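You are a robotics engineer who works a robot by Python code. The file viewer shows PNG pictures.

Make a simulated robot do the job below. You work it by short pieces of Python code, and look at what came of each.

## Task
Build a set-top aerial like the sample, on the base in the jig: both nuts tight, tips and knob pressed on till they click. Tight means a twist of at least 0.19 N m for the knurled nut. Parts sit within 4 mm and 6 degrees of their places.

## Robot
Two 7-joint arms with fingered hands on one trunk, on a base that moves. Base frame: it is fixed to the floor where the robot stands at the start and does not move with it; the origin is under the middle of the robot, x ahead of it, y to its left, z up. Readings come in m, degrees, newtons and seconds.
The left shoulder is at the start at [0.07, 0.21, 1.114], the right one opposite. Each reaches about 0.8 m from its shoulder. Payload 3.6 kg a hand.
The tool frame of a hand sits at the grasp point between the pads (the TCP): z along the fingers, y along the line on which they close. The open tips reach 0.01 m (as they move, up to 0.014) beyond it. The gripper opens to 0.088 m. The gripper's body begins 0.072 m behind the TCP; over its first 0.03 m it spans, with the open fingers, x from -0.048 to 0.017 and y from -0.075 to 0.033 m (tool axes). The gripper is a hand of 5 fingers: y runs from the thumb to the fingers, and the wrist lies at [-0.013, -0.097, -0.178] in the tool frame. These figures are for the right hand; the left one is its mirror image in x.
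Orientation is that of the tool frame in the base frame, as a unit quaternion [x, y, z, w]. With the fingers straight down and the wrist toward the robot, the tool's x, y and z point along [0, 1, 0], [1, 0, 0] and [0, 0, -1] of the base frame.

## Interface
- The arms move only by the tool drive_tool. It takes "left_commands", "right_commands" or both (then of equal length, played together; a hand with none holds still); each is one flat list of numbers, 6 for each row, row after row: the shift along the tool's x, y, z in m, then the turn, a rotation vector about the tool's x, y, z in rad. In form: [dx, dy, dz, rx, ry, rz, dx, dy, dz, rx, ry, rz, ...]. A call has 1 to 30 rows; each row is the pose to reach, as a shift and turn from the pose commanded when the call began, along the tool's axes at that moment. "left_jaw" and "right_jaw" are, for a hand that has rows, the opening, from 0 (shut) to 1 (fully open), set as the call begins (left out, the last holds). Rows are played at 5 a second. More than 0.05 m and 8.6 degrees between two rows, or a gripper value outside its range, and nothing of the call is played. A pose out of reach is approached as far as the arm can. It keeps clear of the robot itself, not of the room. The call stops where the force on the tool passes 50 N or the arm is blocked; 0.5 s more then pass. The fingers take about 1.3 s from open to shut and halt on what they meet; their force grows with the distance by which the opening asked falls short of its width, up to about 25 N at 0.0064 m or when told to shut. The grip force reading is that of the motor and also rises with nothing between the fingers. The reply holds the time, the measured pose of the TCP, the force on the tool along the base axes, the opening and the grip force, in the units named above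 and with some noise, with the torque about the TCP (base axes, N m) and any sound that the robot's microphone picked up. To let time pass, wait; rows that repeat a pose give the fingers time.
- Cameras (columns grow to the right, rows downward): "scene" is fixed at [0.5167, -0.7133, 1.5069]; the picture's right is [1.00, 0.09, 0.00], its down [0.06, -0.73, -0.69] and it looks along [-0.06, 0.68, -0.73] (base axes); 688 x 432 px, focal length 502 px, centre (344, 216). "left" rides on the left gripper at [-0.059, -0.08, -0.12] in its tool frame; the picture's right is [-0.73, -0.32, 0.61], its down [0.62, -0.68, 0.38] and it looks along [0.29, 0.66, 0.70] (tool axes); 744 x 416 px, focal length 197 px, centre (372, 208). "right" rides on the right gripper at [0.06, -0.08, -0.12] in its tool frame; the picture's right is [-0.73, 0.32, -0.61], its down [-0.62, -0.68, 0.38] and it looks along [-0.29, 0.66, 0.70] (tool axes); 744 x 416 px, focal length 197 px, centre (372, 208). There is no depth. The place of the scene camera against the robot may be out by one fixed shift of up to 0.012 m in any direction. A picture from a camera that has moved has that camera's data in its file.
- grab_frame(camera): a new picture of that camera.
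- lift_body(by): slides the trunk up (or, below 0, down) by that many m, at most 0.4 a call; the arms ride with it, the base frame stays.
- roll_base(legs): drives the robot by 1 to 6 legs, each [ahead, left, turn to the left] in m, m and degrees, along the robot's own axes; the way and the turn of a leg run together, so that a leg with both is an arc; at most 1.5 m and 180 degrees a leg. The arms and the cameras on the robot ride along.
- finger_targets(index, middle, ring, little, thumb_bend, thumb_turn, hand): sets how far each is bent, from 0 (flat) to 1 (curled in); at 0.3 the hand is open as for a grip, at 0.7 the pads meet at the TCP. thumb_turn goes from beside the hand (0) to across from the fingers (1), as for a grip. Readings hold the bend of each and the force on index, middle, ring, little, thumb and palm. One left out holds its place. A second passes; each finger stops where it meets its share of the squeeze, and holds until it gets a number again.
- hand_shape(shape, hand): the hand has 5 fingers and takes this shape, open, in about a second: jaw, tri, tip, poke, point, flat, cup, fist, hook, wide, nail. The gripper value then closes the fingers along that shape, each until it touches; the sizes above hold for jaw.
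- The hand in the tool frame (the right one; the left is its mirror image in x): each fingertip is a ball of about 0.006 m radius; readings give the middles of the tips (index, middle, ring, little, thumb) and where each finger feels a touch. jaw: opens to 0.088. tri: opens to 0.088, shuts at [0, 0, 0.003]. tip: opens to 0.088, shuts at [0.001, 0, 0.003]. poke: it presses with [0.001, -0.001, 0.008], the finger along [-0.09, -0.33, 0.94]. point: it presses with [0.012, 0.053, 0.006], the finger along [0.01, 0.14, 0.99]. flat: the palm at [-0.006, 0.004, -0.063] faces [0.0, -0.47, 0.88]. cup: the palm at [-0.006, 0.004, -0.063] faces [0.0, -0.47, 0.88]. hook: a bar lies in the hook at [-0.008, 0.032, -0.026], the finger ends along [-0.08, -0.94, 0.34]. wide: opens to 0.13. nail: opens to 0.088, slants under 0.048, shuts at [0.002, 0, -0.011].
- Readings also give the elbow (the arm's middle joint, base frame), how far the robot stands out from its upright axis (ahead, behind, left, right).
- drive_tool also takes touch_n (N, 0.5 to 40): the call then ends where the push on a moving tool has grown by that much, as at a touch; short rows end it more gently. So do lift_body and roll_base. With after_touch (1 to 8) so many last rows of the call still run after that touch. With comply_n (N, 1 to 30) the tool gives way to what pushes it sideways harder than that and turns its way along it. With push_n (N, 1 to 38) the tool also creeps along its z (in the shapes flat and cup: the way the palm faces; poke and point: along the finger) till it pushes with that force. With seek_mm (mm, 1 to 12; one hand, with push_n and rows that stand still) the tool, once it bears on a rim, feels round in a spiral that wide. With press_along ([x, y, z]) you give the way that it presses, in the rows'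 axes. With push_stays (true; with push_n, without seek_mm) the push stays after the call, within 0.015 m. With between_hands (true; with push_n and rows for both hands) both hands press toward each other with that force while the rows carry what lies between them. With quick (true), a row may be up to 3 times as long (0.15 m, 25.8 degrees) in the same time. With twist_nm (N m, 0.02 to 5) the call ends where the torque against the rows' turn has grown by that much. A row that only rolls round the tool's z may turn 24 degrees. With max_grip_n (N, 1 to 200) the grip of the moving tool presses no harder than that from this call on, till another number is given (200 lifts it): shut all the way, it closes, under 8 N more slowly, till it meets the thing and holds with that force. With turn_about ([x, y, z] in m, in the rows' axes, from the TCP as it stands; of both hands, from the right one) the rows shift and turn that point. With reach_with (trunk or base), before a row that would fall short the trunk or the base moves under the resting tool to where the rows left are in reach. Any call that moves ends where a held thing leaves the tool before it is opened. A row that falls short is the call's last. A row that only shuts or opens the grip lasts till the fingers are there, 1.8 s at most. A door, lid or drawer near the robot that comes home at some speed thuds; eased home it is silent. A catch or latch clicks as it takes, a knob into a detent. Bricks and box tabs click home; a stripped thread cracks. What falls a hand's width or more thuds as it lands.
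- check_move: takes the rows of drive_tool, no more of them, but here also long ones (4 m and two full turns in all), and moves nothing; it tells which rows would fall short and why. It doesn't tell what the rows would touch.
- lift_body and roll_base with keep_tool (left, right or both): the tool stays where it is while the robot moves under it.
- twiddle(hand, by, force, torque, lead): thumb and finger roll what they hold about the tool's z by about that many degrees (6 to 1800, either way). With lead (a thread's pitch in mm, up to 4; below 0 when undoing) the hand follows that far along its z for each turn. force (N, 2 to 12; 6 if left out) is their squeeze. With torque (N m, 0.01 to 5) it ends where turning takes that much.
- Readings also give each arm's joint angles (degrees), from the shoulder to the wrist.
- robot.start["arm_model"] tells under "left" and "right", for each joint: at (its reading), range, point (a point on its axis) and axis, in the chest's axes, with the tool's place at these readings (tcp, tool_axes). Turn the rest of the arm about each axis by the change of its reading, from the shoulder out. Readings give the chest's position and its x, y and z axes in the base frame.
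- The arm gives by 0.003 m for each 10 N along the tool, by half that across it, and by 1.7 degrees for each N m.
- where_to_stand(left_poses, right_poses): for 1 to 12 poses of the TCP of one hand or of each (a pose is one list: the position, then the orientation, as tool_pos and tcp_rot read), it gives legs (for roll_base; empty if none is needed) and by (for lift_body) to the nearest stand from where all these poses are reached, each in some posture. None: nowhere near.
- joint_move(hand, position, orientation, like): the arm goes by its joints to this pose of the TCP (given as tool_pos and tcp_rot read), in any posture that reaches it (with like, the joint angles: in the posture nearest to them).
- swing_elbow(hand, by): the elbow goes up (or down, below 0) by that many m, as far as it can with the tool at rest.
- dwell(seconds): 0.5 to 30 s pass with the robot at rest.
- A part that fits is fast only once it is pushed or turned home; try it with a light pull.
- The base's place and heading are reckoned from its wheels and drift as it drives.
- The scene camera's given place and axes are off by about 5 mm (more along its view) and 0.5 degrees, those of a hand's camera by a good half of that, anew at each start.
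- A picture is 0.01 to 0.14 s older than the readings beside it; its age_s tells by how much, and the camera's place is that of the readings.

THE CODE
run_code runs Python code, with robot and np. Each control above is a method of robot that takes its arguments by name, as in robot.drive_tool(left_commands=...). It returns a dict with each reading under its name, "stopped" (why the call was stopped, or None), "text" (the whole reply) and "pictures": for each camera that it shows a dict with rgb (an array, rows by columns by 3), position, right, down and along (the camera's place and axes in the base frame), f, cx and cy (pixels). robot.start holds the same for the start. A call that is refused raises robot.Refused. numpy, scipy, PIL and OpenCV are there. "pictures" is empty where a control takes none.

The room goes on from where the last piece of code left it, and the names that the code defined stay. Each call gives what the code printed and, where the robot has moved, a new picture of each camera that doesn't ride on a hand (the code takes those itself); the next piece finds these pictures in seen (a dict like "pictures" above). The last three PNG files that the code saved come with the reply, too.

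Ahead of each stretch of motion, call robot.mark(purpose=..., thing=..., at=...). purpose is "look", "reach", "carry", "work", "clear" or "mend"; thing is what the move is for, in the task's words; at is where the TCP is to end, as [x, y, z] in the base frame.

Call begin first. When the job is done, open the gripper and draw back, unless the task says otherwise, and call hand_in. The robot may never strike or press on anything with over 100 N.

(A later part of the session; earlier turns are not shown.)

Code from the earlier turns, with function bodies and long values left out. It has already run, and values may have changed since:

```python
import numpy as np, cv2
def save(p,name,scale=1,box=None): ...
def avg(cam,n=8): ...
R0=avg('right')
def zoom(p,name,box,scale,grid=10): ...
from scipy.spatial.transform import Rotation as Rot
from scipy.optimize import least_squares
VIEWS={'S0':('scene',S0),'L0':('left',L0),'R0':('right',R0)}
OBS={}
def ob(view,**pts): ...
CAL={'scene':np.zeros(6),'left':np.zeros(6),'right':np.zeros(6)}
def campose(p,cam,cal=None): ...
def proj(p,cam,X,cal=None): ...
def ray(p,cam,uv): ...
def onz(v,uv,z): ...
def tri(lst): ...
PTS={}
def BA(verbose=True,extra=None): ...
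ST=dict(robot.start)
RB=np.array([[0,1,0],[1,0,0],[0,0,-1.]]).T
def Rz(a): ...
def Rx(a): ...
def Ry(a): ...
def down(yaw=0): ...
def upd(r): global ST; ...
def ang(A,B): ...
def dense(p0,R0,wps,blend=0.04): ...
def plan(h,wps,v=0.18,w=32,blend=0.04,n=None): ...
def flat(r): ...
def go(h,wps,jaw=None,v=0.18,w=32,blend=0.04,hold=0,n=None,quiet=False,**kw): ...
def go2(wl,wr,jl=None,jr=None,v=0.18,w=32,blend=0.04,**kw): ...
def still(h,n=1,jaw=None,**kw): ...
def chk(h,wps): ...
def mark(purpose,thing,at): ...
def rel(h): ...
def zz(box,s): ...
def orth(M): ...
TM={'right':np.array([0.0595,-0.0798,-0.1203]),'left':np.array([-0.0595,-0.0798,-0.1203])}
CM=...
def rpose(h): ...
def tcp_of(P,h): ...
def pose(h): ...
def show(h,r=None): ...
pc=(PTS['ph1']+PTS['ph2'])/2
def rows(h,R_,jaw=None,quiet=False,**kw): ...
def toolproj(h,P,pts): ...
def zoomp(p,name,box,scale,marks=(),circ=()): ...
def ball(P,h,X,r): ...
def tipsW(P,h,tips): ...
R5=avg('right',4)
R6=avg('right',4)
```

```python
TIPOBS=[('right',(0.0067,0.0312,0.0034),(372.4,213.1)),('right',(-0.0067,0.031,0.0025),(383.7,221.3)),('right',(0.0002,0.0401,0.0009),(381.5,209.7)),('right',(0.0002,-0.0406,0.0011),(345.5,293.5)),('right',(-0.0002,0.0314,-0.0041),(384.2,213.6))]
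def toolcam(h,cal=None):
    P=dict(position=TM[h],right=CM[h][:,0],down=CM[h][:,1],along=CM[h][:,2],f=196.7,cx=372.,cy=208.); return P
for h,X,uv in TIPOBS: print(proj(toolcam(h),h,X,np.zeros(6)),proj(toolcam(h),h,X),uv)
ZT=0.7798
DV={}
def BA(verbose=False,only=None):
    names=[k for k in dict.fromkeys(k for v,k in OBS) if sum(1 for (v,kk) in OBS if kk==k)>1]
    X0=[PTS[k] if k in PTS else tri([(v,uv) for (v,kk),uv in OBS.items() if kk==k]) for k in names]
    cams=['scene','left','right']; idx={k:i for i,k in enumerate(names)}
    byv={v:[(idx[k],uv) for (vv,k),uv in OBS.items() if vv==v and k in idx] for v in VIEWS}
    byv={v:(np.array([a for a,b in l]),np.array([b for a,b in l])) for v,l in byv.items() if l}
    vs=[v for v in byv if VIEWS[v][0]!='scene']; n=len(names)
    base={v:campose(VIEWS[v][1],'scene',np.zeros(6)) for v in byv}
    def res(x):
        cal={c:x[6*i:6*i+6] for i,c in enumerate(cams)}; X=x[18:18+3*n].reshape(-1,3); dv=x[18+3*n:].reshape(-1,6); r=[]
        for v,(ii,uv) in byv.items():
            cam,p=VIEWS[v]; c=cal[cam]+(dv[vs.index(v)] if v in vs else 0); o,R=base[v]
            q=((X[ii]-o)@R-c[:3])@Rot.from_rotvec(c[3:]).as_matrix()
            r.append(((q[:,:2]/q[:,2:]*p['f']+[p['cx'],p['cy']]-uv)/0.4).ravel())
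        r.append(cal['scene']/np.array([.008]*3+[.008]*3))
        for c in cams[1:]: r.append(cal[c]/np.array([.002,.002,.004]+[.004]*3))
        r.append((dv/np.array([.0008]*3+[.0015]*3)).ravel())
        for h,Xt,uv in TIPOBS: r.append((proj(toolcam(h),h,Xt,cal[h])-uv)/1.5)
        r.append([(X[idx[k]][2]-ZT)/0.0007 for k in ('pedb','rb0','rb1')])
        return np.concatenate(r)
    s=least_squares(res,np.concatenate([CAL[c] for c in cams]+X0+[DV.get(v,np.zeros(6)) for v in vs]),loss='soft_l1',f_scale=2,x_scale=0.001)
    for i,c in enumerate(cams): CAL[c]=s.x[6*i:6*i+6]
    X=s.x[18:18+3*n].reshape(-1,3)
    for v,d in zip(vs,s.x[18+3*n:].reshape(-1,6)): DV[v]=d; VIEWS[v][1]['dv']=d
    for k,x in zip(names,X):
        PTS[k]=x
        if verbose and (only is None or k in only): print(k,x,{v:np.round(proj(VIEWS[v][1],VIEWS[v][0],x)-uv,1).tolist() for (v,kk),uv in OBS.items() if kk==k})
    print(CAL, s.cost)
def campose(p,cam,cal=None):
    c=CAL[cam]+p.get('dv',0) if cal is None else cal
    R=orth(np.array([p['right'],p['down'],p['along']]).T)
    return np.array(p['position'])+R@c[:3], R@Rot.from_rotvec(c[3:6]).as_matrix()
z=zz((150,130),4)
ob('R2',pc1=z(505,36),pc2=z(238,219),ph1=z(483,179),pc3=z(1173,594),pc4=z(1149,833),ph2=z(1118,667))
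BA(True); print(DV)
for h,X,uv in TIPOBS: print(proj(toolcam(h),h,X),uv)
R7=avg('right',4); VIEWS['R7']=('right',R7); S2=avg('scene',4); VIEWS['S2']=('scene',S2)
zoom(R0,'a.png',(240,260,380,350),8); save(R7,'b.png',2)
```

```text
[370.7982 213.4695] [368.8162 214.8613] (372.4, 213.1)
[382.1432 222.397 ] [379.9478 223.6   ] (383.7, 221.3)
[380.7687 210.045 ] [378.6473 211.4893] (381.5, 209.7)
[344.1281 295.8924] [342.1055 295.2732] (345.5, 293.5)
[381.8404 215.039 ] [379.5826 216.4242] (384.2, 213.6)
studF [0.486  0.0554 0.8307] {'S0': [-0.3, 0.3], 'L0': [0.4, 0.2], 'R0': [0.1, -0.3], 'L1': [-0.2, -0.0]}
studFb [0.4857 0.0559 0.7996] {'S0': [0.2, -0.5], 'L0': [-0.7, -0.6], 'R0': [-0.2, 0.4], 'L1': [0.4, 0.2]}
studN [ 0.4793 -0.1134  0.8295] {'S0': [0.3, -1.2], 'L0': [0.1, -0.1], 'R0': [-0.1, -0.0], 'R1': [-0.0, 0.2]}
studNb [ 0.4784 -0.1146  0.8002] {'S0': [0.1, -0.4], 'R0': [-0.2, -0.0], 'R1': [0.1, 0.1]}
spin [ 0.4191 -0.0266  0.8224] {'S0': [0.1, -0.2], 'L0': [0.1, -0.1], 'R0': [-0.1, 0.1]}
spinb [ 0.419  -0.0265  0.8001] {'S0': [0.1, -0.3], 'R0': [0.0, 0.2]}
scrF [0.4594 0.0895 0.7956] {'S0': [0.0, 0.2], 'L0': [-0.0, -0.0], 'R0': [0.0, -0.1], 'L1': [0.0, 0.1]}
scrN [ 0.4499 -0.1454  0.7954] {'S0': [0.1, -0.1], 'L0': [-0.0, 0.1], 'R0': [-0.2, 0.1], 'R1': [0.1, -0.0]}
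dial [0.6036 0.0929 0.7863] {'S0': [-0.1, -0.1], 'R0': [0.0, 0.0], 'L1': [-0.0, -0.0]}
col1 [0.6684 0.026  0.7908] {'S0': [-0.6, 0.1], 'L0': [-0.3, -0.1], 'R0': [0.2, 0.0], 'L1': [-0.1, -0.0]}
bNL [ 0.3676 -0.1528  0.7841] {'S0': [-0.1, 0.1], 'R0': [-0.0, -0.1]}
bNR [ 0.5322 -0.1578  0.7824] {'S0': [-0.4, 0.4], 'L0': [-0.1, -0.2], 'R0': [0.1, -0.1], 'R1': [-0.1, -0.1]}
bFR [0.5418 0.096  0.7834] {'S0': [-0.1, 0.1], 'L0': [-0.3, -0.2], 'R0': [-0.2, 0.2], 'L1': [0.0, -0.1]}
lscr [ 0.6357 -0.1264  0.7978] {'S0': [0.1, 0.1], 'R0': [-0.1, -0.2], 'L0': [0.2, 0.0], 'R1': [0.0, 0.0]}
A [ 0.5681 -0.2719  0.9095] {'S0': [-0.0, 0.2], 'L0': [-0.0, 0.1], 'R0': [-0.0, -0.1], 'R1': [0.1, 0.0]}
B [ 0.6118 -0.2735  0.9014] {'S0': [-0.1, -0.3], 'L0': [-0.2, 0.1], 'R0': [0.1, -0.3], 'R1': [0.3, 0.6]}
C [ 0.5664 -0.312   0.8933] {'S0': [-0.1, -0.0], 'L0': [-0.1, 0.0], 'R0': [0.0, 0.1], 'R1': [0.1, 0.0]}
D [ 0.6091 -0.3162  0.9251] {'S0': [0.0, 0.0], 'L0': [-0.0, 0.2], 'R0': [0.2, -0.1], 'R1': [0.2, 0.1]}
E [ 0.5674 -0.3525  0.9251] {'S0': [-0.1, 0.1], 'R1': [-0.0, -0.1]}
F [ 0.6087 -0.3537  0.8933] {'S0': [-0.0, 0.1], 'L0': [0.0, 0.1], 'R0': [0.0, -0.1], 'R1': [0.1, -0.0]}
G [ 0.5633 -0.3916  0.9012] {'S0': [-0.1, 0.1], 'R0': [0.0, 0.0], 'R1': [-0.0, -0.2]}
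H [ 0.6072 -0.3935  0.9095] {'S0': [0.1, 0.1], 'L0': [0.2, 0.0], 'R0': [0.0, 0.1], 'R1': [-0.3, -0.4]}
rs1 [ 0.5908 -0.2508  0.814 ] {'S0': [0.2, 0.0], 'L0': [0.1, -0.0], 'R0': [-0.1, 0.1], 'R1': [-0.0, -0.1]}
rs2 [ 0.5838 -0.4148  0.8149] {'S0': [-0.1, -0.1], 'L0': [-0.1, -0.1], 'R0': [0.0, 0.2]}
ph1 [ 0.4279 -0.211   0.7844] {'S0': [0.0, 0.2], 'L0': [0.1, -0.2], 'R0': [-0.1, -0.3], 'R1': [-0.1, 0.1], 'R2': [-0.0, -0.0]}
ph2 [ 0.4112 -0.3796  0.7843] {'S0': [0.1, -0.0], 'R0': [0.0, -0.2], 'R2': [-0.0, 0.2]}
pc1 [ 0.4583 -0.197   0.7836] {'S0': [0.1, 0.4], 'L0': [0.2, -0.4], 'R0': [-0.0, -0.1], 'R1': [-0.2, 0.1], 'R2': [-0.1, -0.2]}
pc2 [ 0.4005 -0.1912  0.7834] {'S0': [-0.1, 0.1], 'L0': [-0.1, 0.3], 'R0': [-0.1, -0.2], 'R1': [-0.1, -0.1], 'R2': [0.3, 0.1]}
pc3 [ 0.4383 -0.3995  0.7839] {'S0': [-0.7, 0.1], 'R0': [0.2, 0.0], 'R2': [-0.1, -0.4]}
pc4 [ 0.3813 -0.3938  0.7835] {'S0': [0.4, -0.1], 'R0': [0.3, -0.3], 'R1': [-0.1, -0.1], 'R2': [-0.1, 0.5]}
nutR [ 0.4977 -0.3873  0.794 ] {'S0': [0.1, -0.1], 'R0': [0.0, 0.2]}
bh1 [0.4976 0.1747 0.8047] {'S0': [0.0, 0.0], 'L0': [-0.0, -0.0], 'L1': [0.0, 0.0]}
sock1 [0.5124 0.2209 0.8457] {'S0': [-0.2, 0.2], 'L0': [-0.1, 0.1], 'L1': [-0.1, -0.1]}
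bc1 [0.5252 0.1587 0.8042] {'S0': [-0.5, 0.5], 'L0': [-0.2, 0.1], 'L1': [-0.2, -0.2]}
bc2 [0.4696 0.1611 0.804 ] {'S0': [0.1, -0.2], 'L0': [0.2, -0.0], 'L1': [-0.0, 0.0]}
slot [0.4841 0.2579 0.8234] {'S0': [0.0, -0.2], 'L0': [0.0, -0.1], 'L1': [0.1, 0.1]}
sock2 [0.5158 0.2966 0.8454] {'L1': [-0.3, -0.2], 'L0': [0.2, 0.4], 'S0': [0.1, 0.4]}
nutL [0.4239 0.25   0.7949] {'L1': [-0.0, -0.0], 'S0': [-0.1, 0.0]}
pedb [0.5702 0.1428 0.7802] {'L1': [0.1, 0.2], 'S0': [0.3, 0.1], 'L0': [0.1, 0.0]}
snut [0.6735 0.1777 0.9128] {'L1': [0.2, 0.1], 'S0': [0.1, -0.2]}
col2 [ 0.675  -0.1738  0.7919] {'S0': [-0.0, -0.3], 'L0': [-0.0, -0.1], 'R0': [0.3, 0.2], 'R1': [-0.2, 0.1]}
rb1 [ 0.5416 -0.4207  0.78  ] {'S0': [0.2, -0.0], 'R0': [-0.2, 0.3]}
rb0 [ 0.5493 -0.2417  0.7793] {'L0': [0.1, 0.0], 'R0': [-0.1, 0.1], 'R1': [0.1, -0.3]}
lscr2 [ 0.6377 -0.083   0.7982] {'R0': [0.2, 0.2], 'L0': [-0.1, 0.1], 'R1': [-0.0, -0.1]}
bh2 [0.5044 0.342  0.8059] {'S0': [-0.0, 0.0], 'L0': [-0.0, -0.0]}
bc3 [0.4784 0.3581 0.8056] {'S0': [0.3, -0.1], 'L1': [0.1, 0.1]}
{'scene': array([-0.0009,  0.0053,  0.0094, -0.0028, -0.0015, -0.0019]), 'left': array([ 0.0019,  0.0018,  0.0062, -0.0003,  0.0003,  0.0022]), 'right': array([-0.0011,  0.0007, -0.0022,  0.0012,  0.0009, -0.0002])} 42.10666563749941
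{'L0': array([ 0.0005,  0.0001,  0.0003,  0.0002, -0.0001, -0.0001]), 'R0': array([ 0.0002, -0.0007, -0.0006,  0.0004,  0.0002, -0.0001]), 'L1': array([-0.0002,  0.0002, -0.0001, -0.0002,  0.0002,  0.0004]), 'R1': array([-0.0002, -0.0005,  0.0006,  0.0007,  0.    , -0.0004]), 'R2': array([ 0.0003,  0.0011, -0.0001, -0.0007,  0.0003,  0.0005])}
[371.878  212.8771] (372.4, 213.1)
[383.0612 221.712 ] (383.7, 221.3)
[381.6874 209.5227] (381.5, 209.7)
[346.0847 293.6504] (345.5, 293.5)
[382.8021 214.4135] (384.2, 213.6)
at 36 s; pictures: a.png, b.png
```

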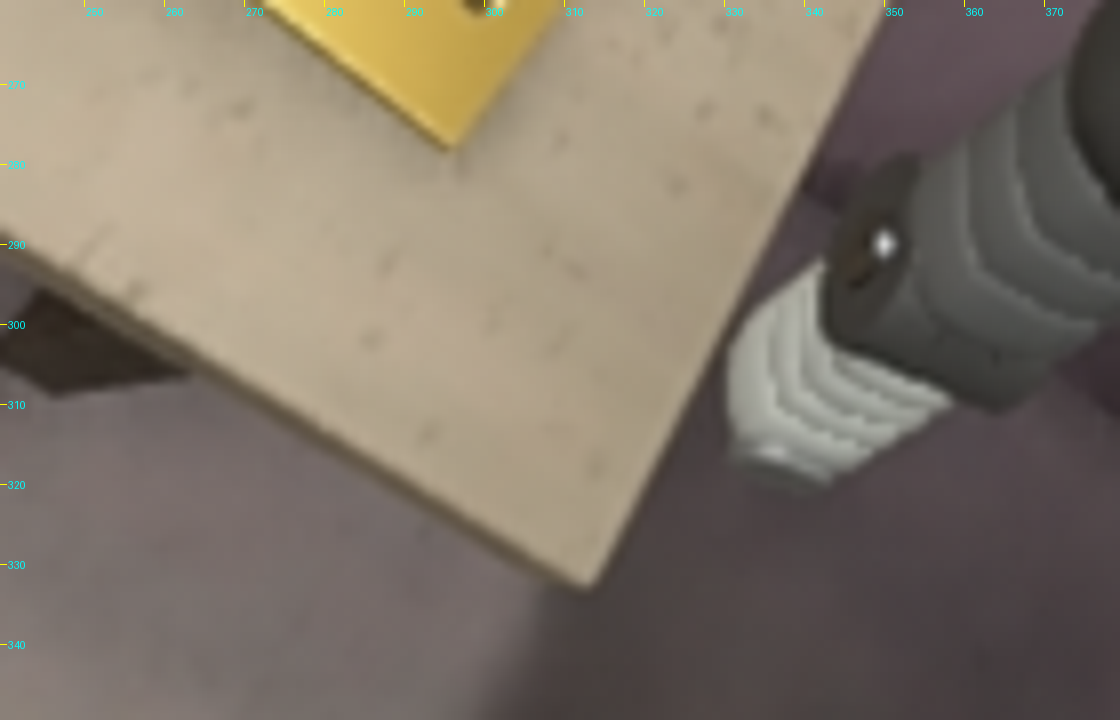

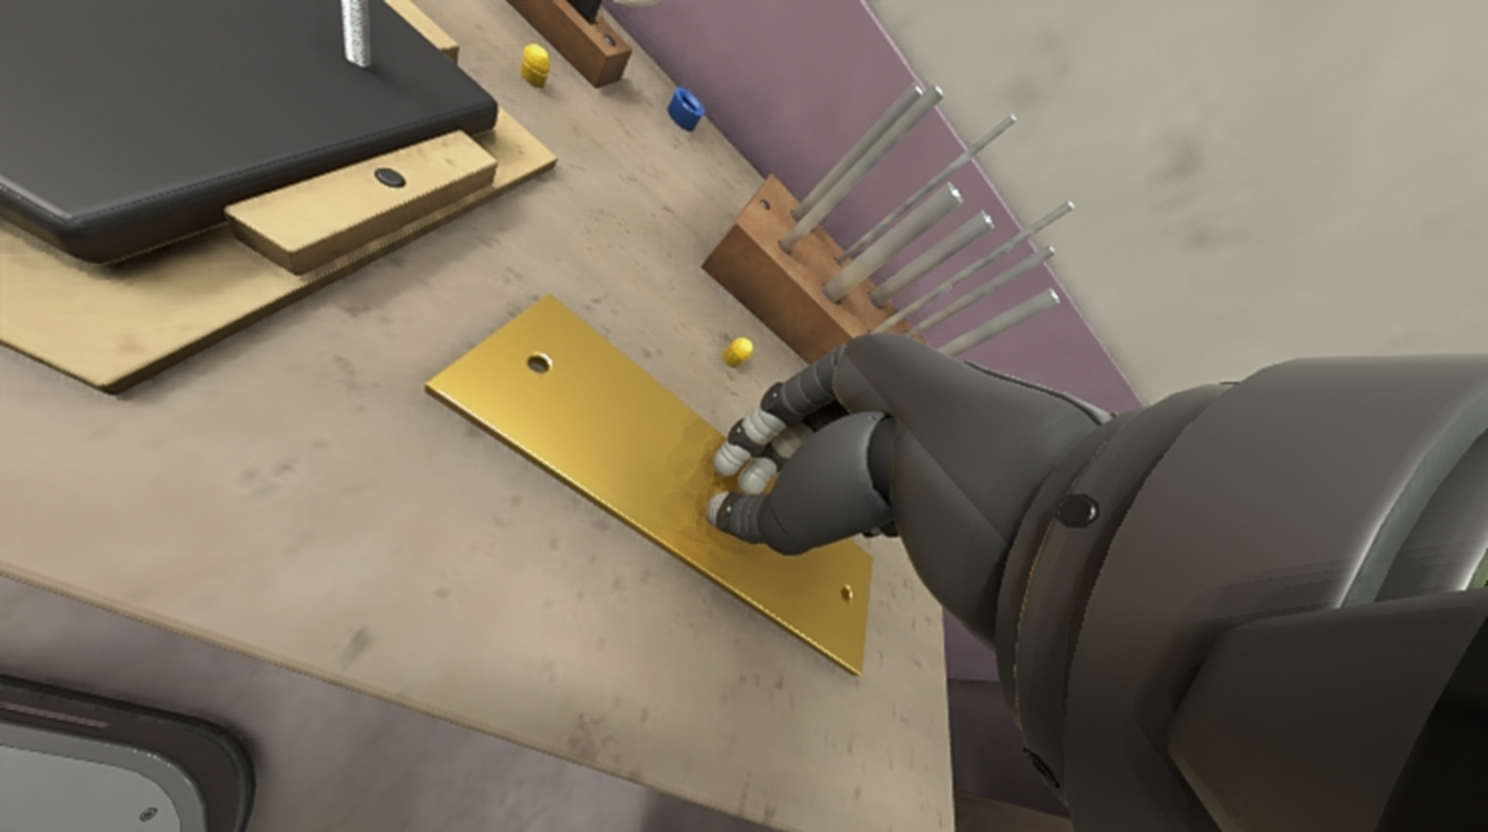

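```python
ZT=0.780
cor=onz('R0',(314.25,332.7),ZT); print(cor,onz('R0',(350,260),ZT),onz('R0',(240,288.5),ZT))
print(onz('R7',(944/2,640/2),ZT),onz('R7',(954/2,830/2),ZT),onz('R7',(830/2,828/2),ZT),onz('R7',(0,567/2),ZT))
pcs=[onz('R7',(u/2,v/2),0.7838) for u,v in ((550,294),(425,384),(872,559),(861,673),(540,362),(847,593))]; print(np.array(pcs))
show('right')
for phi in (30,40,45):
    c=cor+[0.014,0.013,0.009]
    chk('right',[((0.40,-0.36,0.789),down(-15)),(c,down(-phi)),(c+[0,0,0.06],down(-phi))])
```

```text
[ 0.3238 -0.4702  0.78  ] [ 0.4712 -0.4737  0.78  ] [ 0.3282 -0.3288  0.78  ]
[ 0.4199 -0.4716  0.78  ] [ 0.3395 -0.4676  0.78  ] [ 0.3296 -0.3853  0.78  ] [ 0.3348 -0.1672  0.78  ]
[[ 0.4581 -0.1979  0.7838]
 [ 0.4006 -0.1918  0.7838]
 [ 0.4372 -0.3993  0.7838]
 [ 0.3816 -0.3942  0.7838]
 [ 0.4289 -0.2113  0.7838]
 [ 0.4121 -0.3813  0.7838]]
right t 35.3 p [ 0.4186 -0.2957  0.7992] rd-p [1.3 0.5 1.6] yaw,rx,ry [-5.84 -0.07 -0.77] F [-0.6, -0.6, 0.3] T [0.0, 0.02, -0.01] open 0.017 grip 0.1 [0.1, 0.0, 0.0, 0.0, 0.0, 0.0] q [-0.3, 67.4, -20.1, 132.1, 28.8, -68.4, 57.4]
right every row is in reach
right fingertips at the last pose, as now bent (base frame): [[0.35, -0.455, 0.846], [0.343, -0.467, 0.846], [0.324, -0.472, 0.896], [0.318, -0.48, 0.902], [0.332, -0.452, 0.847]]
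right every row is in reach
right fingertips at the last pose, as now bent (base frame): [[0.35, -0.457, 0.846], [0.341, -0.467, 0.846], [0.321, -0.469, 0.896], [0.314, -0.476, 0.902], [0.333, -0.451, 0.847]]
right every row is in reach
right fingertips at the last pose, as now bent (base frame): [[0.35, -0.458, 0.846], [0.34, -0.468, 0.846], [0.32, -0.468, 0.896], [0.313, -0.474, 0.902], [0.333, -0.451, 0.847]]
at 36 s; pictures: scene
```

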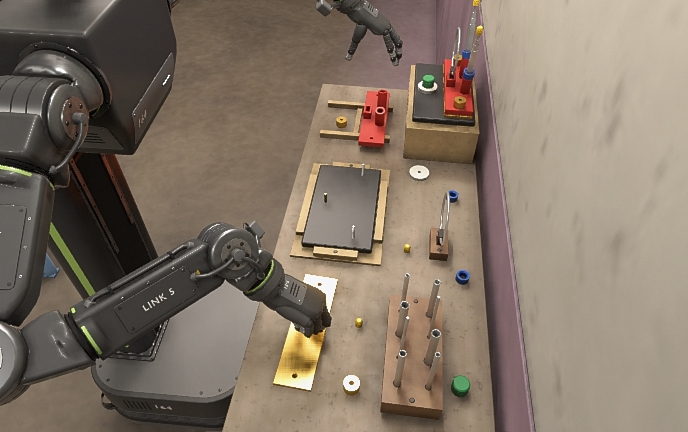

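```python
pc=np.mean(pcs[:4],0); u0=np.array([np.sin(np.radians(5.7)),np.cos(np.radians(5.7)),0])
g=pc-0.006*u0
def tilt(R,ax): return R@Rot.from_rotvec(np.radians(ax)).as_matrix()
mark('mend','brass plate',(g[0],g[1],0.789))
p,_=pose('right')
go('right',[((g[0],g[1],0.80),tilt(down(-5.7),[-0.8,0,0]))],jaw=0.066/0.088,max_grip_n=200,n=4,quiet=True)
go('right',[((g[0],g[1],0.79),None)],n=3,quiet=True)
still('right',5,push_n=4)
still('right',5,jaw=0,max_grip_n=6,push_n=4); print(ST['right_fingertips'])
def plate_in(P,name,box=(150,100,500,416),s=3): zoom(P,name,box,s)
R8=avg('right',3); plate_in(R8,'a.png')
```

```text
right t 40.4 p [ 0.4186 -0.3007  0.7877] rd-p [ 1.5 -0.8  1.5] yaw,rx,ry [-5.65  0.01 -0.69] F [-0.2, -0.4, 2.8] T [-0.06, -0.01, 0.01] open 0.0631 grip 0.1 [0.0, 1.8, 0.0, 0.0, 1.0, 0.0] q [-1.9, 67.5, -20.1, 130.5, 27.9, -66.1, 57.3]
  > right joints allow a turn about the tool's z of: [20.0, -220.0]
right t 42.1 p [ 0.4206 -0.3007  0.7885] rd-p [-1.1  0.   0.7] yaw,rx,ry [-5.76  0.05 -0.61] F [1.4, 0.6, 3.0] T [0.01, 0.13, 0.04] open 0.0534 grip 5.7 [3.0, 2.7, 0.0, 0.0, 7.0, 0.2] q [-1.8, 67.5, -20.1, 130.6, 28.0, -66.1, 57.2]
  > right joints allow a turn about the tool's z of: [20.0, -220.0]
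[[0.0073, 0.032, 0.0031], [-0.0073, 0.0317, 0.0029], [-0.021, -0.0062, -0.0518], [-0.0302, -0.0057, -0.0551], [-0.0004, -0.0346, 0.0022]]
at 42 s; pictures: scene, a.png
```

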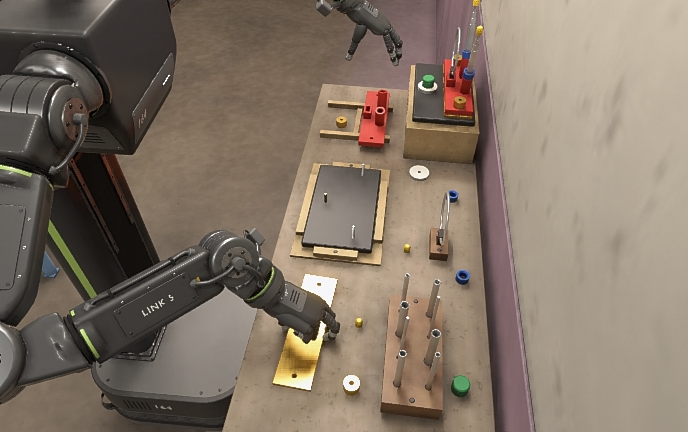

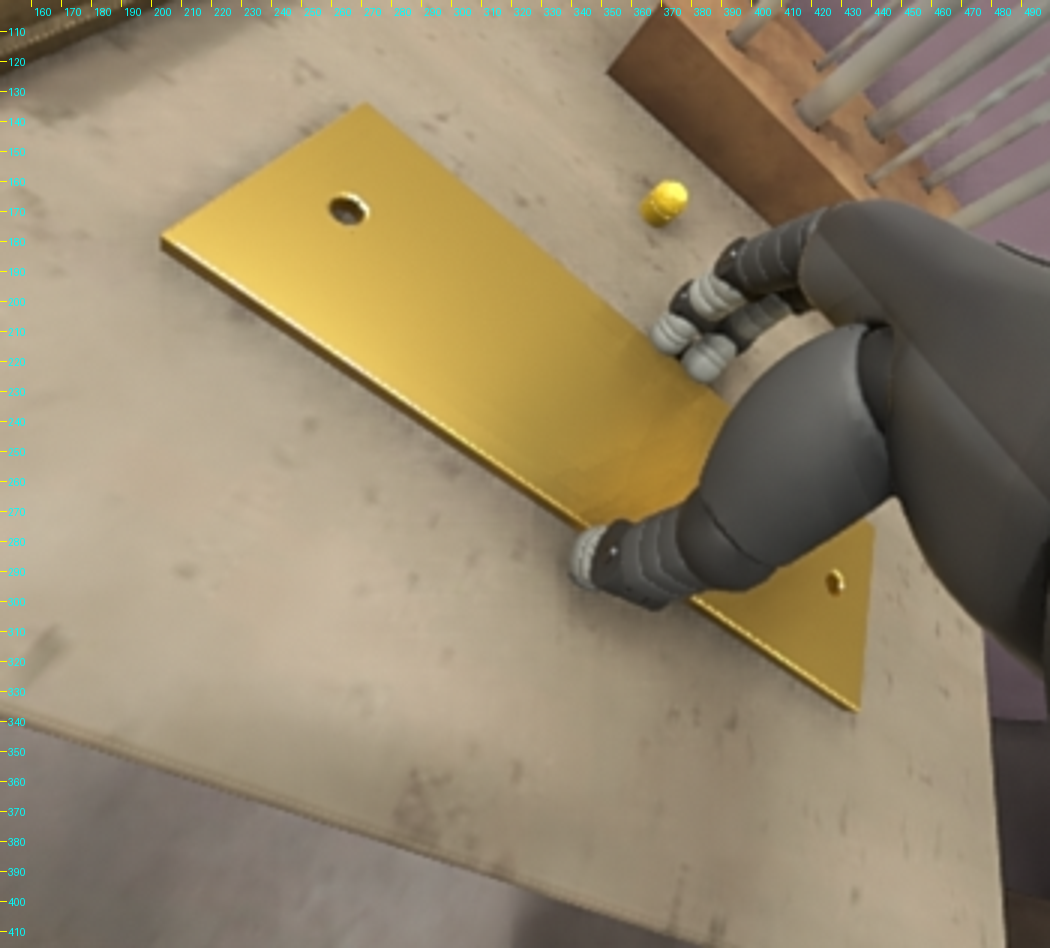

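```python
VIEWS['R8']=('right',R8)
p,R=pose('right'); zs=p[2]
mark('carry','brass plate to the table corner',(0.368,-0.425,zs))
go('right',[((0.368,-0.425,zs),tilt(down(-40),[-0.7,0,0]))],v=0.06,w=16,push_n=4); print(ST['right_fingertips'])
R9=avg('right',3); VIEWS['R9']=('right',R9); plate_in(R9,'a.png')
```

```text
right t 45.3 p [ 0.3672 -0.4243  0.7882] rd-p [1.1 1.2 0.6] yaw,rx,ry [-39.67  -0.32  -0.58] F [1.0, 2.5, 3.1] T [0.05, 0.07, 0.07] open 0.0538 grip 6.4 [2.3, 2.6, 0.0, 0.1, 6.8, 0.0] q [-43.5, 71.3, 19.2, 130.6, 24.7, -71.4, 82.3]
  > right joints allow a turn about the tool's z of: [10.0, -230.0]
[[0.0088, 0.0309, 0.004], [-0.0073, 0.0317, 0.0029], [-0.022, -0.0033, -0.0549], [-0.031, -0.0058, -0.0602], [0.0001, -0.0352, 0.003]]
at 45 s; pictures: scene, a.png
```

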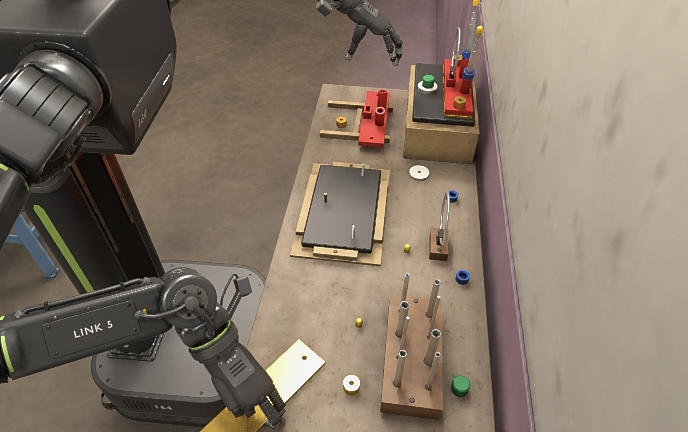

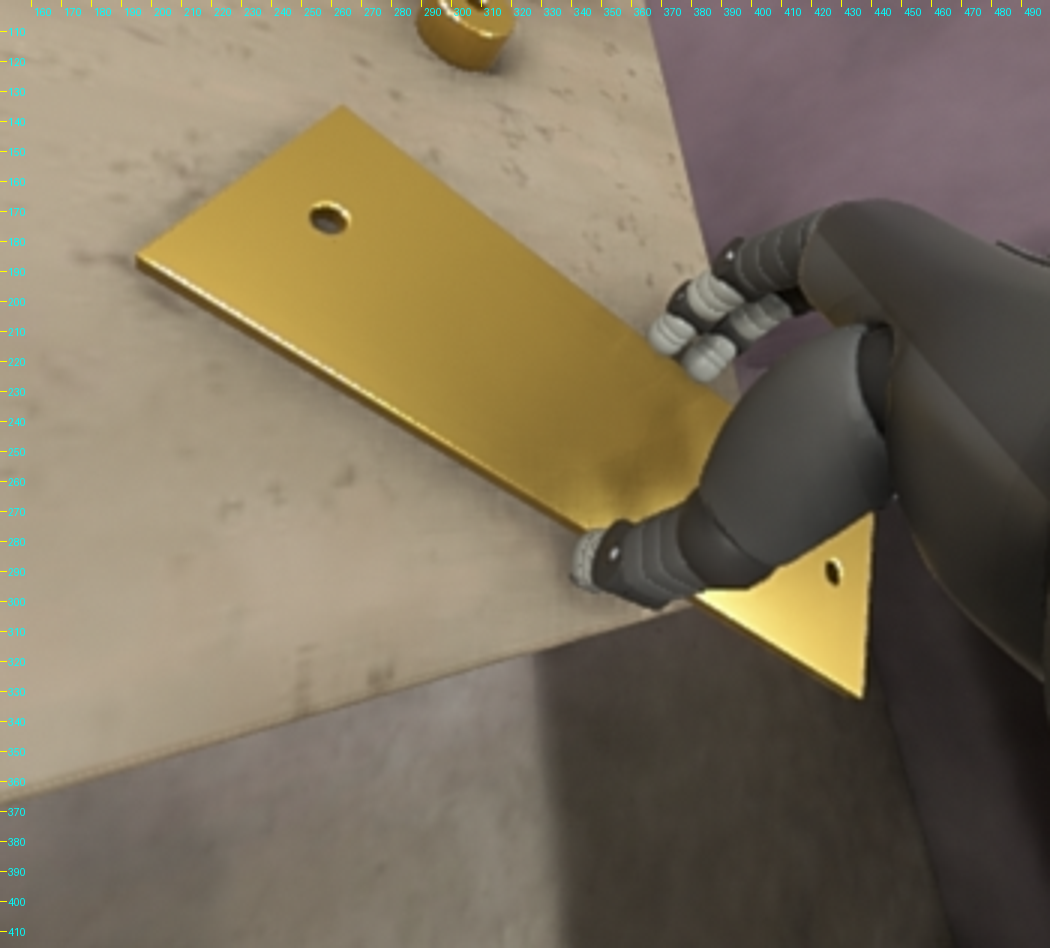

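```python
z=zz((150,100),3)
q=[onz('R9',z(*uv),0.7838) for uv in ((343,105),(135,258),(862,697),(330,217),(834,571))]; print(np.array(q))
c=(q[0]+q[2])/2; c2=(q[3]+q[4])/2; print(c,c2,np.degrees(np.arctan2(*(q[3]-q[4])[:2])),np.linalg.norm(q[3]-q[4]),pose('right')[0])
e=[onz('R9',z(*uv),ZT) for uv in ((0,793),(690,606),(651,0),(740,395))]; print(np.array(e))
def isect(a,b,c,d):
    t=np.linalg.solve(np.array([(b-a)[:2],(c-d)[:2]]).T,(c-a)[:2]); return a+t[0]*(b-a)
print(isect(*e))
```

```text
[[ 0.4539 -0.355   0.7838]
 [ 0.4073 -0.3203  0.7838]
 [ 0.2863 -0.4825  0.7838]
 [ 0.4218 -0.3513  0.7838]
 [ 0.3197 -0.4868  0.7838]]
[ 0.3701 -0.4187  0.7838] [ 0.3707 -0.419   0.7838] 36.979995517212714 0.16970204245288467 [ 0.3672 -0.4243  0.7882]
[[ 0.33   -0.3115  0.78  ]
 [ 0.3235 -0.4304  0.78  ]
 [ 0.5625 -0.4833  0.78  ]
 [ 0.3786 -0.4705  0.78  ]]
[ 0.3215 -0.4666  0.78  ]
at 45 s; pictures: none, as the robot has not moved
```

```python
p,R=pose('right')
tgt=p+np.array([-0.0292,-0.0352,0])+np.array([-0.0006,0.0004,0])
mark('carry','brass plate to the table corner',tgt)
go('right',[(tgt,Rz(-6.5)@R)],v=0.04,w=12); print(ST['right_fingertips'])
R10=avg('right',3); VIEWS['R10']=('right',R10); plate_in(R10,'a.png')
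```

```text
right t 47.5 p [ 0.3378 -0.4574  0.7886] rd-p [ 0.7 -0.6  1.3] yaw,rx,ry [-46.29  -0.46  -0.58] F [1.2, 0.3, 2.5] T [0.02, -0.02, 0.02] open 0.0542 grip 6.2 [3.1, 3.2, 0.1, 0.0, 6.2, 0.1] q [-50.8, 61.8, 29.9, 130.8, 24.0, -72.9, 77.5]
  > right joints allow a turn about the tool's z of: [10.0, -230.0]
[[0.0088, 0.0309, 0.004], [-0.0073, 0.0317, 0.0029], [-0.022, -0.0033, -0.0549], [-0.031, -0.0058, -0.0602], [0.0001, -0.0352, 0.003]]
at 47 s; pictures: scene, a.png
```

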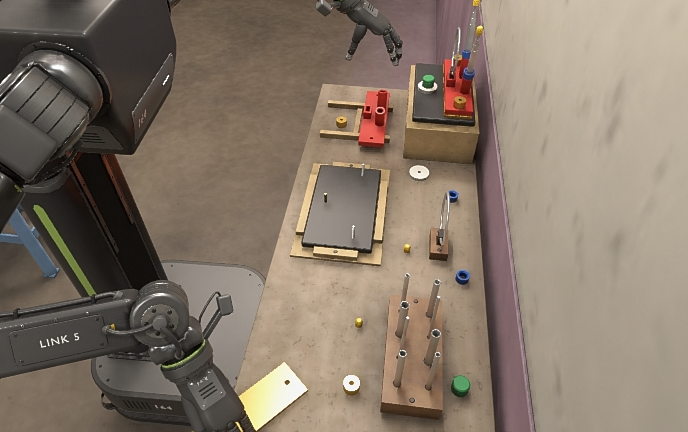

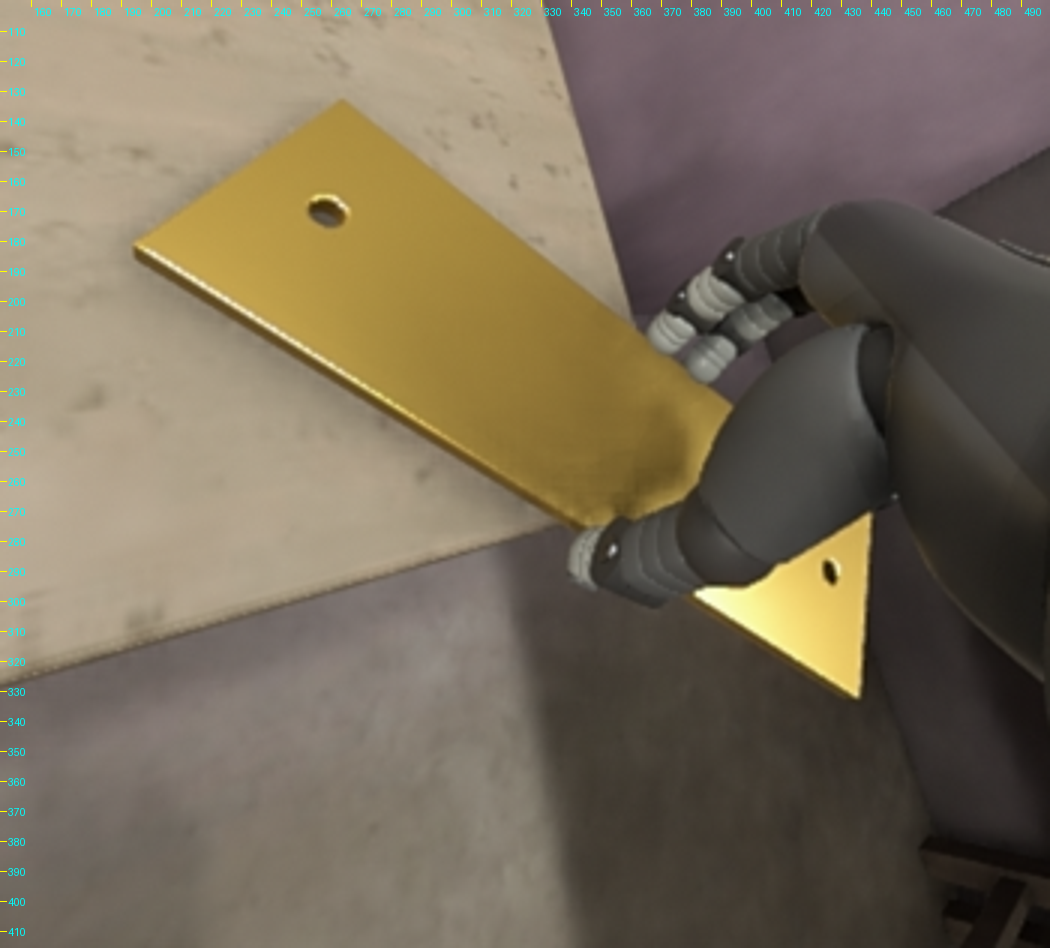

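```python
q=[onz('R10',z(*uv),0.7838) for uv in ((343,99),(133,245),(860,697),(329,210),(831,571))]
c=(q[0]+q[2])/2; c2=(q[3]+q[4])/2; phi=np.degrees(np.arctan2(*(q[3]-q[4])[:2])); print(c,c2,phi,pose('right')[0])
e=[onz('R10',z(*uv),ZT) for uv in ((0,678),(555,525),(545,0),(632,315))]; print(np.array(e)); print(isect(*e))
def dist(X,a,b): d=(b-a)[:2]/np.linalg.norm((b-a)[:2]); return d[0]*(X-a)[1]-d[1]*(X-a)[0]
W=tipsW(R10,'right',np.array(ST['right_fingertips']))
for n,X in (('com',c),('index',W[0]),('mid',W[1]),('thumb',W[4])): print(n,X,dist(X,e[0],e[1]),-dist(X,e[2],e[3]))
```

```text
[ 0.3425 -0.4523  0.7838] [ 0.3431 -0.4522  0.7838] 44.24464648360875 [ 0.3378 -0.4574  0.7886]
[[ 0.3277 -0.3413  0.78  ]
 [ 0.3234 -0.4274  0.78  ]
 [ 0.5008 -0.4773  0.78  ]
 [ 0.3747 -0.4704  0.78  ]]
[ 0.3214 -0.4676  0.78  ]
com [ 0.3425 -0.4523  0.7838] 0.02037464162144046 0.01642063777677751
index [ 0.3655 -0.4737  0.785 ] 0.04439831840639315 -0.0036981193731448637
mid [ 0.3544 -0.4853  0.7861] 0.03389875295411988 -0.015974799198409752
thumb [ 0.3135 -0.4319  0.7852] -0.009589046192129587 0.03520819563231458
at 47 s; pictures: none, as the robot has not moved
```

```python
p,R=pose('right')
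mark('reach','brass plate',(p[0],p[1]-0.004,0.7835))
go('right',[(p+[0,-0.004,0],R)],n=2,quiet=True)
still('right',2,jaw=0.066/0.088,max_grip_n=200)
p,R=pose('right')
go('right',[((p[0],p[1],0.7835),tilt(down(-44.3),[-0.3,0,0]))],n=3)
still('right',5,jaw=0,max_grip_n=15); print(ST['right_fingertips'])
R11=avg('right',3); VIEWS['R11']=('right',R11); plate_in(R11,'a.png')
```

```text
right t 50.0 p [ 0.3374 -0.4642  0.7874] rd-p [-1.1 -0.   1.2] yaw,rx,ry [-46.36  -0.56  -0.46] F [-0.6, -0.5, 0.4] T [0.01, 0.02, -0.03] open 0.0668 grip 0.1 [0.0, 0.1, 0.0, 0.1, 0.0, 0.0] q [-51.2, 61.3, 30.9, 130.2, 24.4, -72.3, 76.5]
  > right joints allow a turn about the tool's z of: [10.0, -230.0]
right t 51.1 p [ 0.3362 -0.465   0.7839] rd-p [1.6 0.5 1.7] yaw,rx,ry [-44.21  -0.42  -0.41] F [0.1, 0.0, 0.0] T [-0.01, -0.03, 0.02] open 0.0668 grip 0.0 [0.0, 0.0, 0.0, 0.0, 0.0, 0.0] q [-52.3, 61.7, 30.8, 129.3, 24.4, -69.6, 75.3]
  > right joints allow a turn about the tool's z of: [20.0, -230.0]
right t 53.1 p [ 0.3359 -0.465   0.7839] rd-p [1.7 0.4 1.6] yaw,rx,ry [-44.25  -0.39  -0.38] F [0.1, -0.3, 0.1] T [0.03, 0.0, 0.02] open 0.0535 grip 14.9 [6.8, 7.3, 0.0, 0.0, 14.6, 0.1] q [-52.3, 61.7, 30.8, 129.2, 24.5, -69.6, 75.3]
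  > right joints allow a turn about the tool's z of: [20.0, -230.0]
[[0.0069, 0.0279, 0.0024], [-0.0075, 0.0289, 0.003], [-0.0215, -0.0051, -0.052], [-0.0296, -0.0068, -0.057], [0.0005, -0.038, 0.0031]]
at 53 s; pictures: scene, a.png
```

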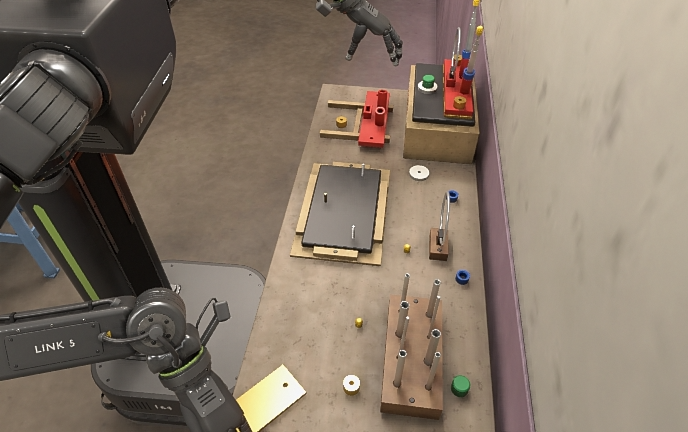

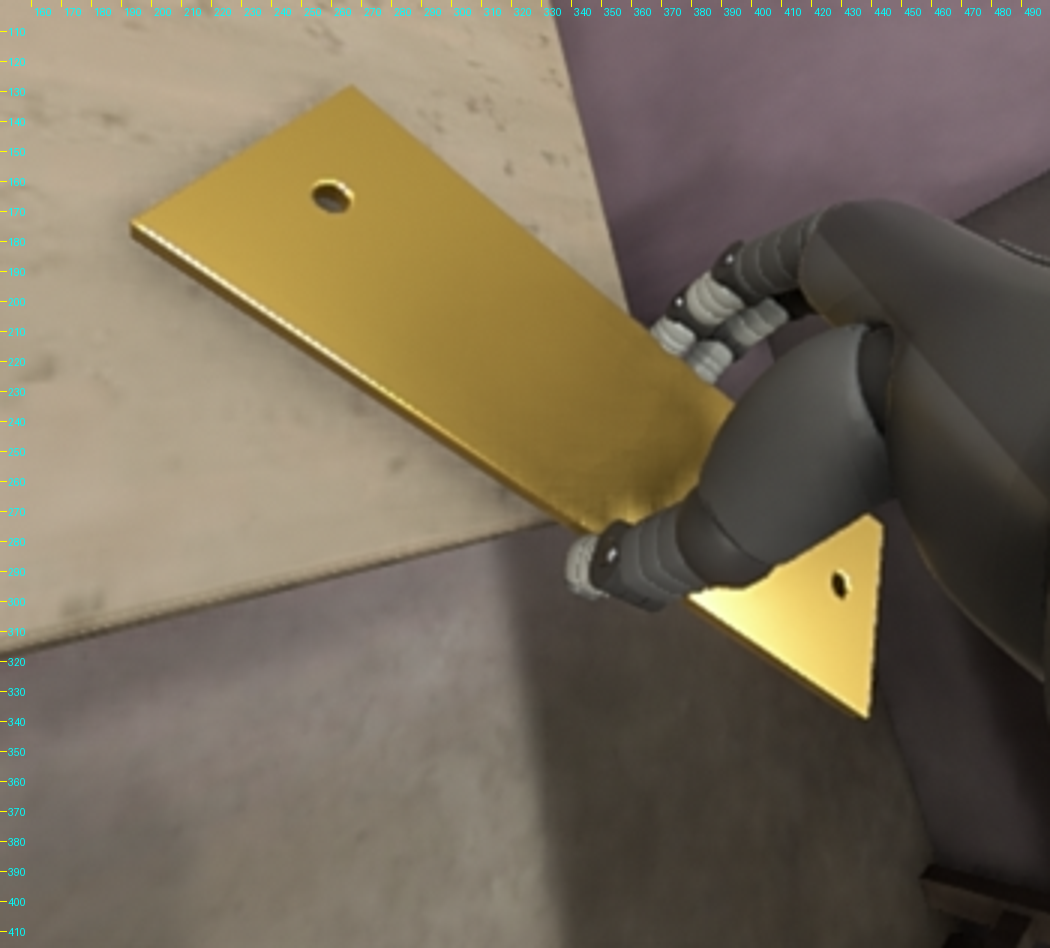

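```python
p,R=pose('right')
mark('carry','brass plate',(0.37,-0.425,0.81))
go('right',[(p+[0.001,0.001,0.012],R),((0.37,-0.425,0.81),down(-38))],v=0.05,blend=0.006); print(ST['right_fingertips'])
R12=avg('right',3); VIEWS['R12']=('right',R12); plate_in(R12,'a.png')
```

```text
right t 55.4 p [ 0.3717 -0.4253  0.8091] rd-p [-0.8  0.8  0.8] yaw,rx,ry [-38.14   0.41   0.07] F [-0.3, 0.4, -4.7] T [-0.03, 0.0, -0.02] open 0.0535 grip 14.6 [6.7, 7.5, 0.1, 0.1, 14.0, 0.1] q [-46.6, 72.2, 26.7, 131.7, 30.4, -72.4, 78.7]
  > right joints allow a turn about the tool's z of: [120.0, -220.0]
[[0.0074, 0.0288, 0.0044], [-0.0086, 0.028, 0.0033], [-0.0208, -0.0052, -0.0536], [-0.0306, -0.006, -0.0576], [0.0005, -0.038, 0.0031]]
at 55 s; pictures: scene, a.png
```

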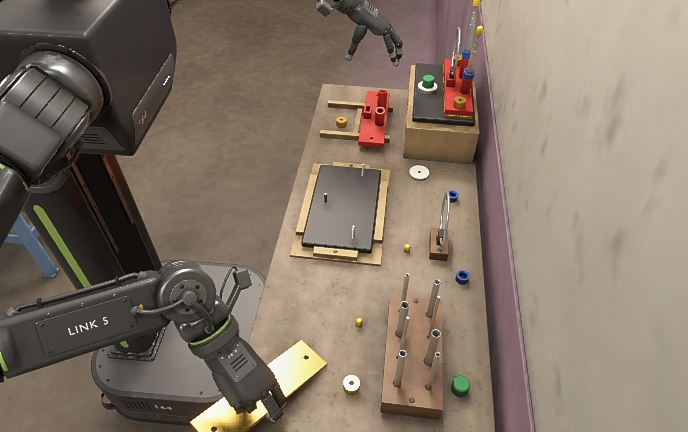

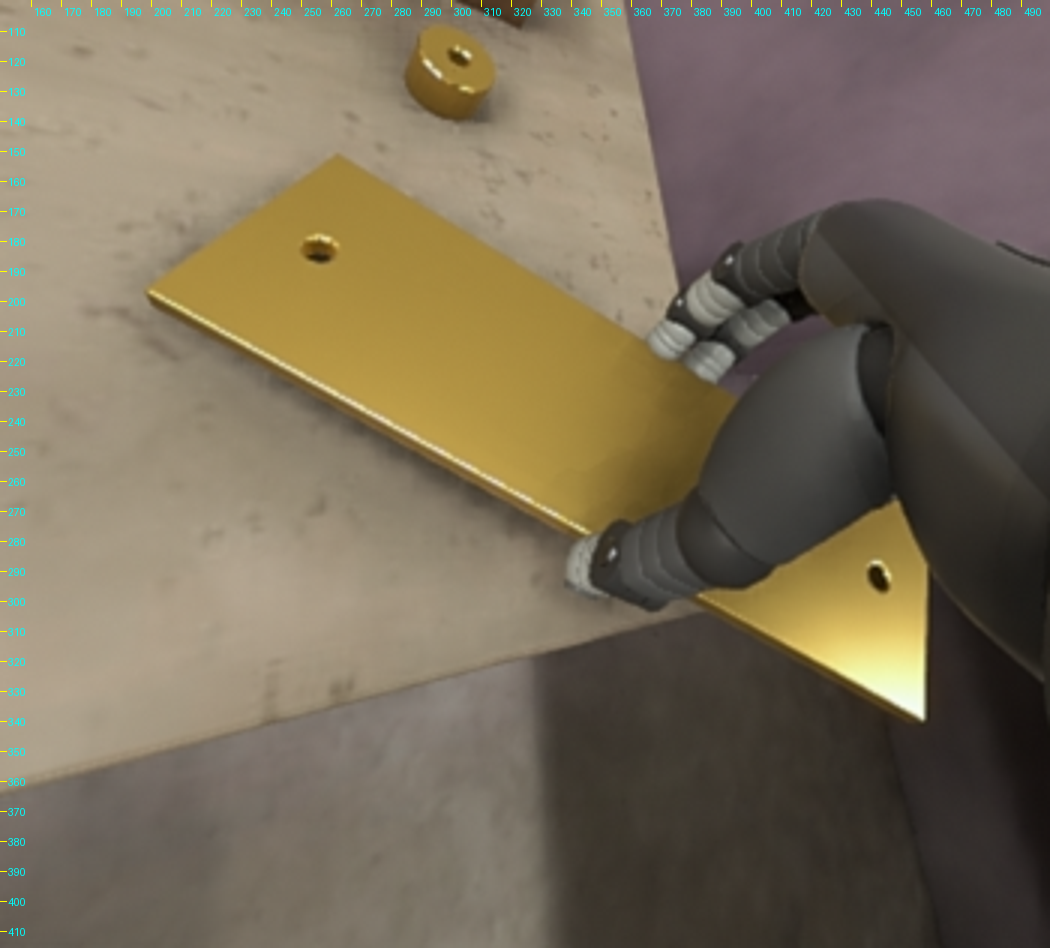

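```python
def fitpose(obs,x0,fix=None):
    # obs: list of (view or (cam,P), model point, uv)
    def f(x):
        R=Rot.from_rotvec(x[3:]).as_matrix(); r=[]
        for v,M,uv in obs:
            cam,P=VIEWS[v] if isinstance(v,str) else v
            r.append(proj(P,cam,x[:3]+R@np.array(M))-uv)
        return np.concatenate(r)
    s=least_squares(f,x0,x_scale=[.001]*3+[.01]*3)
    R=Rot.from_rotvec(s.x[3:]).as_matrix()
    print('pos',s.x[:3],'yaw,rx,ry (intrinsic)',np.round(Rot.from_matrix(R).as_euler('ZXY',degrees=True),2),'res',np.round(s.fun,1))
    return s.x[:3],R
PW,PL=0.029,0.1017
PM=dict(c1=(PW,PL,0),c2=(-PW,PL,0),c3=(PW,-PL,0),c4=(-PW,-PL,0),h1=(0,.085,0),h2=(0,-.085,0))
def platefit(v,z,x0,**uv):
    c,R=fitpose([(v,PM[k],z(*u)) for k,u in uv.items()],x0)
    p,Q=tcp_of(VIEWS[v][1],'right'); print('in tool',Q.T@(c-p),np.round(Rot.from_matrix(RB@Q.T@R).as_euler('ZXY',degrees=True),2)); return c,R
z=zz((150,100),3)
platefit('R11',z,[.34,-.46,.784,0,0,-.77],c1=(352,86),c2=(131,222),h1=(333,196),c3=(882,524),c4=(868,716),h2=(841,584))
c,R=platefit('R12',z,[.37,-.42,.81,0,0,-.66],c1=(338,154),c2=(146,290),h1=(320,248),c3=(928,562),c4=(925,719),h2=(880,577))
print([c+R@np.array(PM[k]) for k in PM])
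```

```text
pos [ 0.3397 -0.4577  0.7838] yaw,rx,ry (intrinsic) [-43.81  -0.2    0.25] res [ 0.1 -0.4  0.2 -0.1 -0.4  0.5 -0.1  0.2  0.1 -0.  -0.  -0.1]
in tool [ 0.0079 -0.0024  0.0001] [ 0.45 -0.18  0.8 ]
pos [ 0.3715 -0.4181  0.8067] yaw,rx,ry (intrinsic) [-37.87 -10.09   4.59] res [  1.6   0.6  -0.9  -1.1   1.5   1.3  -2.4 -11.4   0.4   4.5  -0.5   4.4]
in tool [ 0.0055 -0.0046  0.0025] [  0.21 -10.37   4.27]
[array([ 0.4555, -0.3571,  0.7866]), array([ 0.4104, -0.321 ,  0.7911]), array([ 0.3326, -0.5152,  0.8222]), array([ 0.2874, -0.4791,  0.8268]), array([ 0.4228, -0.3521,  0.7918]), array([ 0.3201, -0.4842,  0.8216])]
at 55 s; pictures: none, as the robot has not moved
```

```python
c,R=platefit('R12',z,[.37,-.42,.81,0,0,-.66],c1=(338,154),c2=(146,290),h1=(320,248),c4=(925,719),h2=(880,577))
print(np.array([c+R@np.array(PM[k]) for k in PM]))
S3=avg('scene',3); VIEWS['S3']=('scene',S3)
zoomp(S3,'a.png',(180,330,340,432),7,[proj(S3,'scene',c+R@np.array(PM[k])) for k in PM])
R13=avg('right',3); print(np.abs(R13['rgb'].astype(int)-R12['rgb']).max()); zoom(R13,'b.png',(180,130,300,220),8)
```

```text
pos [ 0.3749 -0.4171  0.8058] yaw,rx,ry (intrinsic) [-38.04 -12.81   0.86] res [ 0.2 -0.2 -0.1 -0.2 -0.1  0.5 -0.   0.1  0.  -0.2]
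in tool [ 0.0085 -0.0025  0.0033] [  0.03 -13.08   0.54]
[[ 0.4588 -0.3569  0.7829]
 [ 0.4133 -0.3211  0.7837]
 [ 0.3366 -0.5132  0.8279]
 [ 0.2911 -0.4773  0.8288]
 [ 0.426  -0.3518  0.787 ]
 [ 0.3239 -0.4824  0.8247]]
11
at 55 s; pictures: a.png, b.png
```

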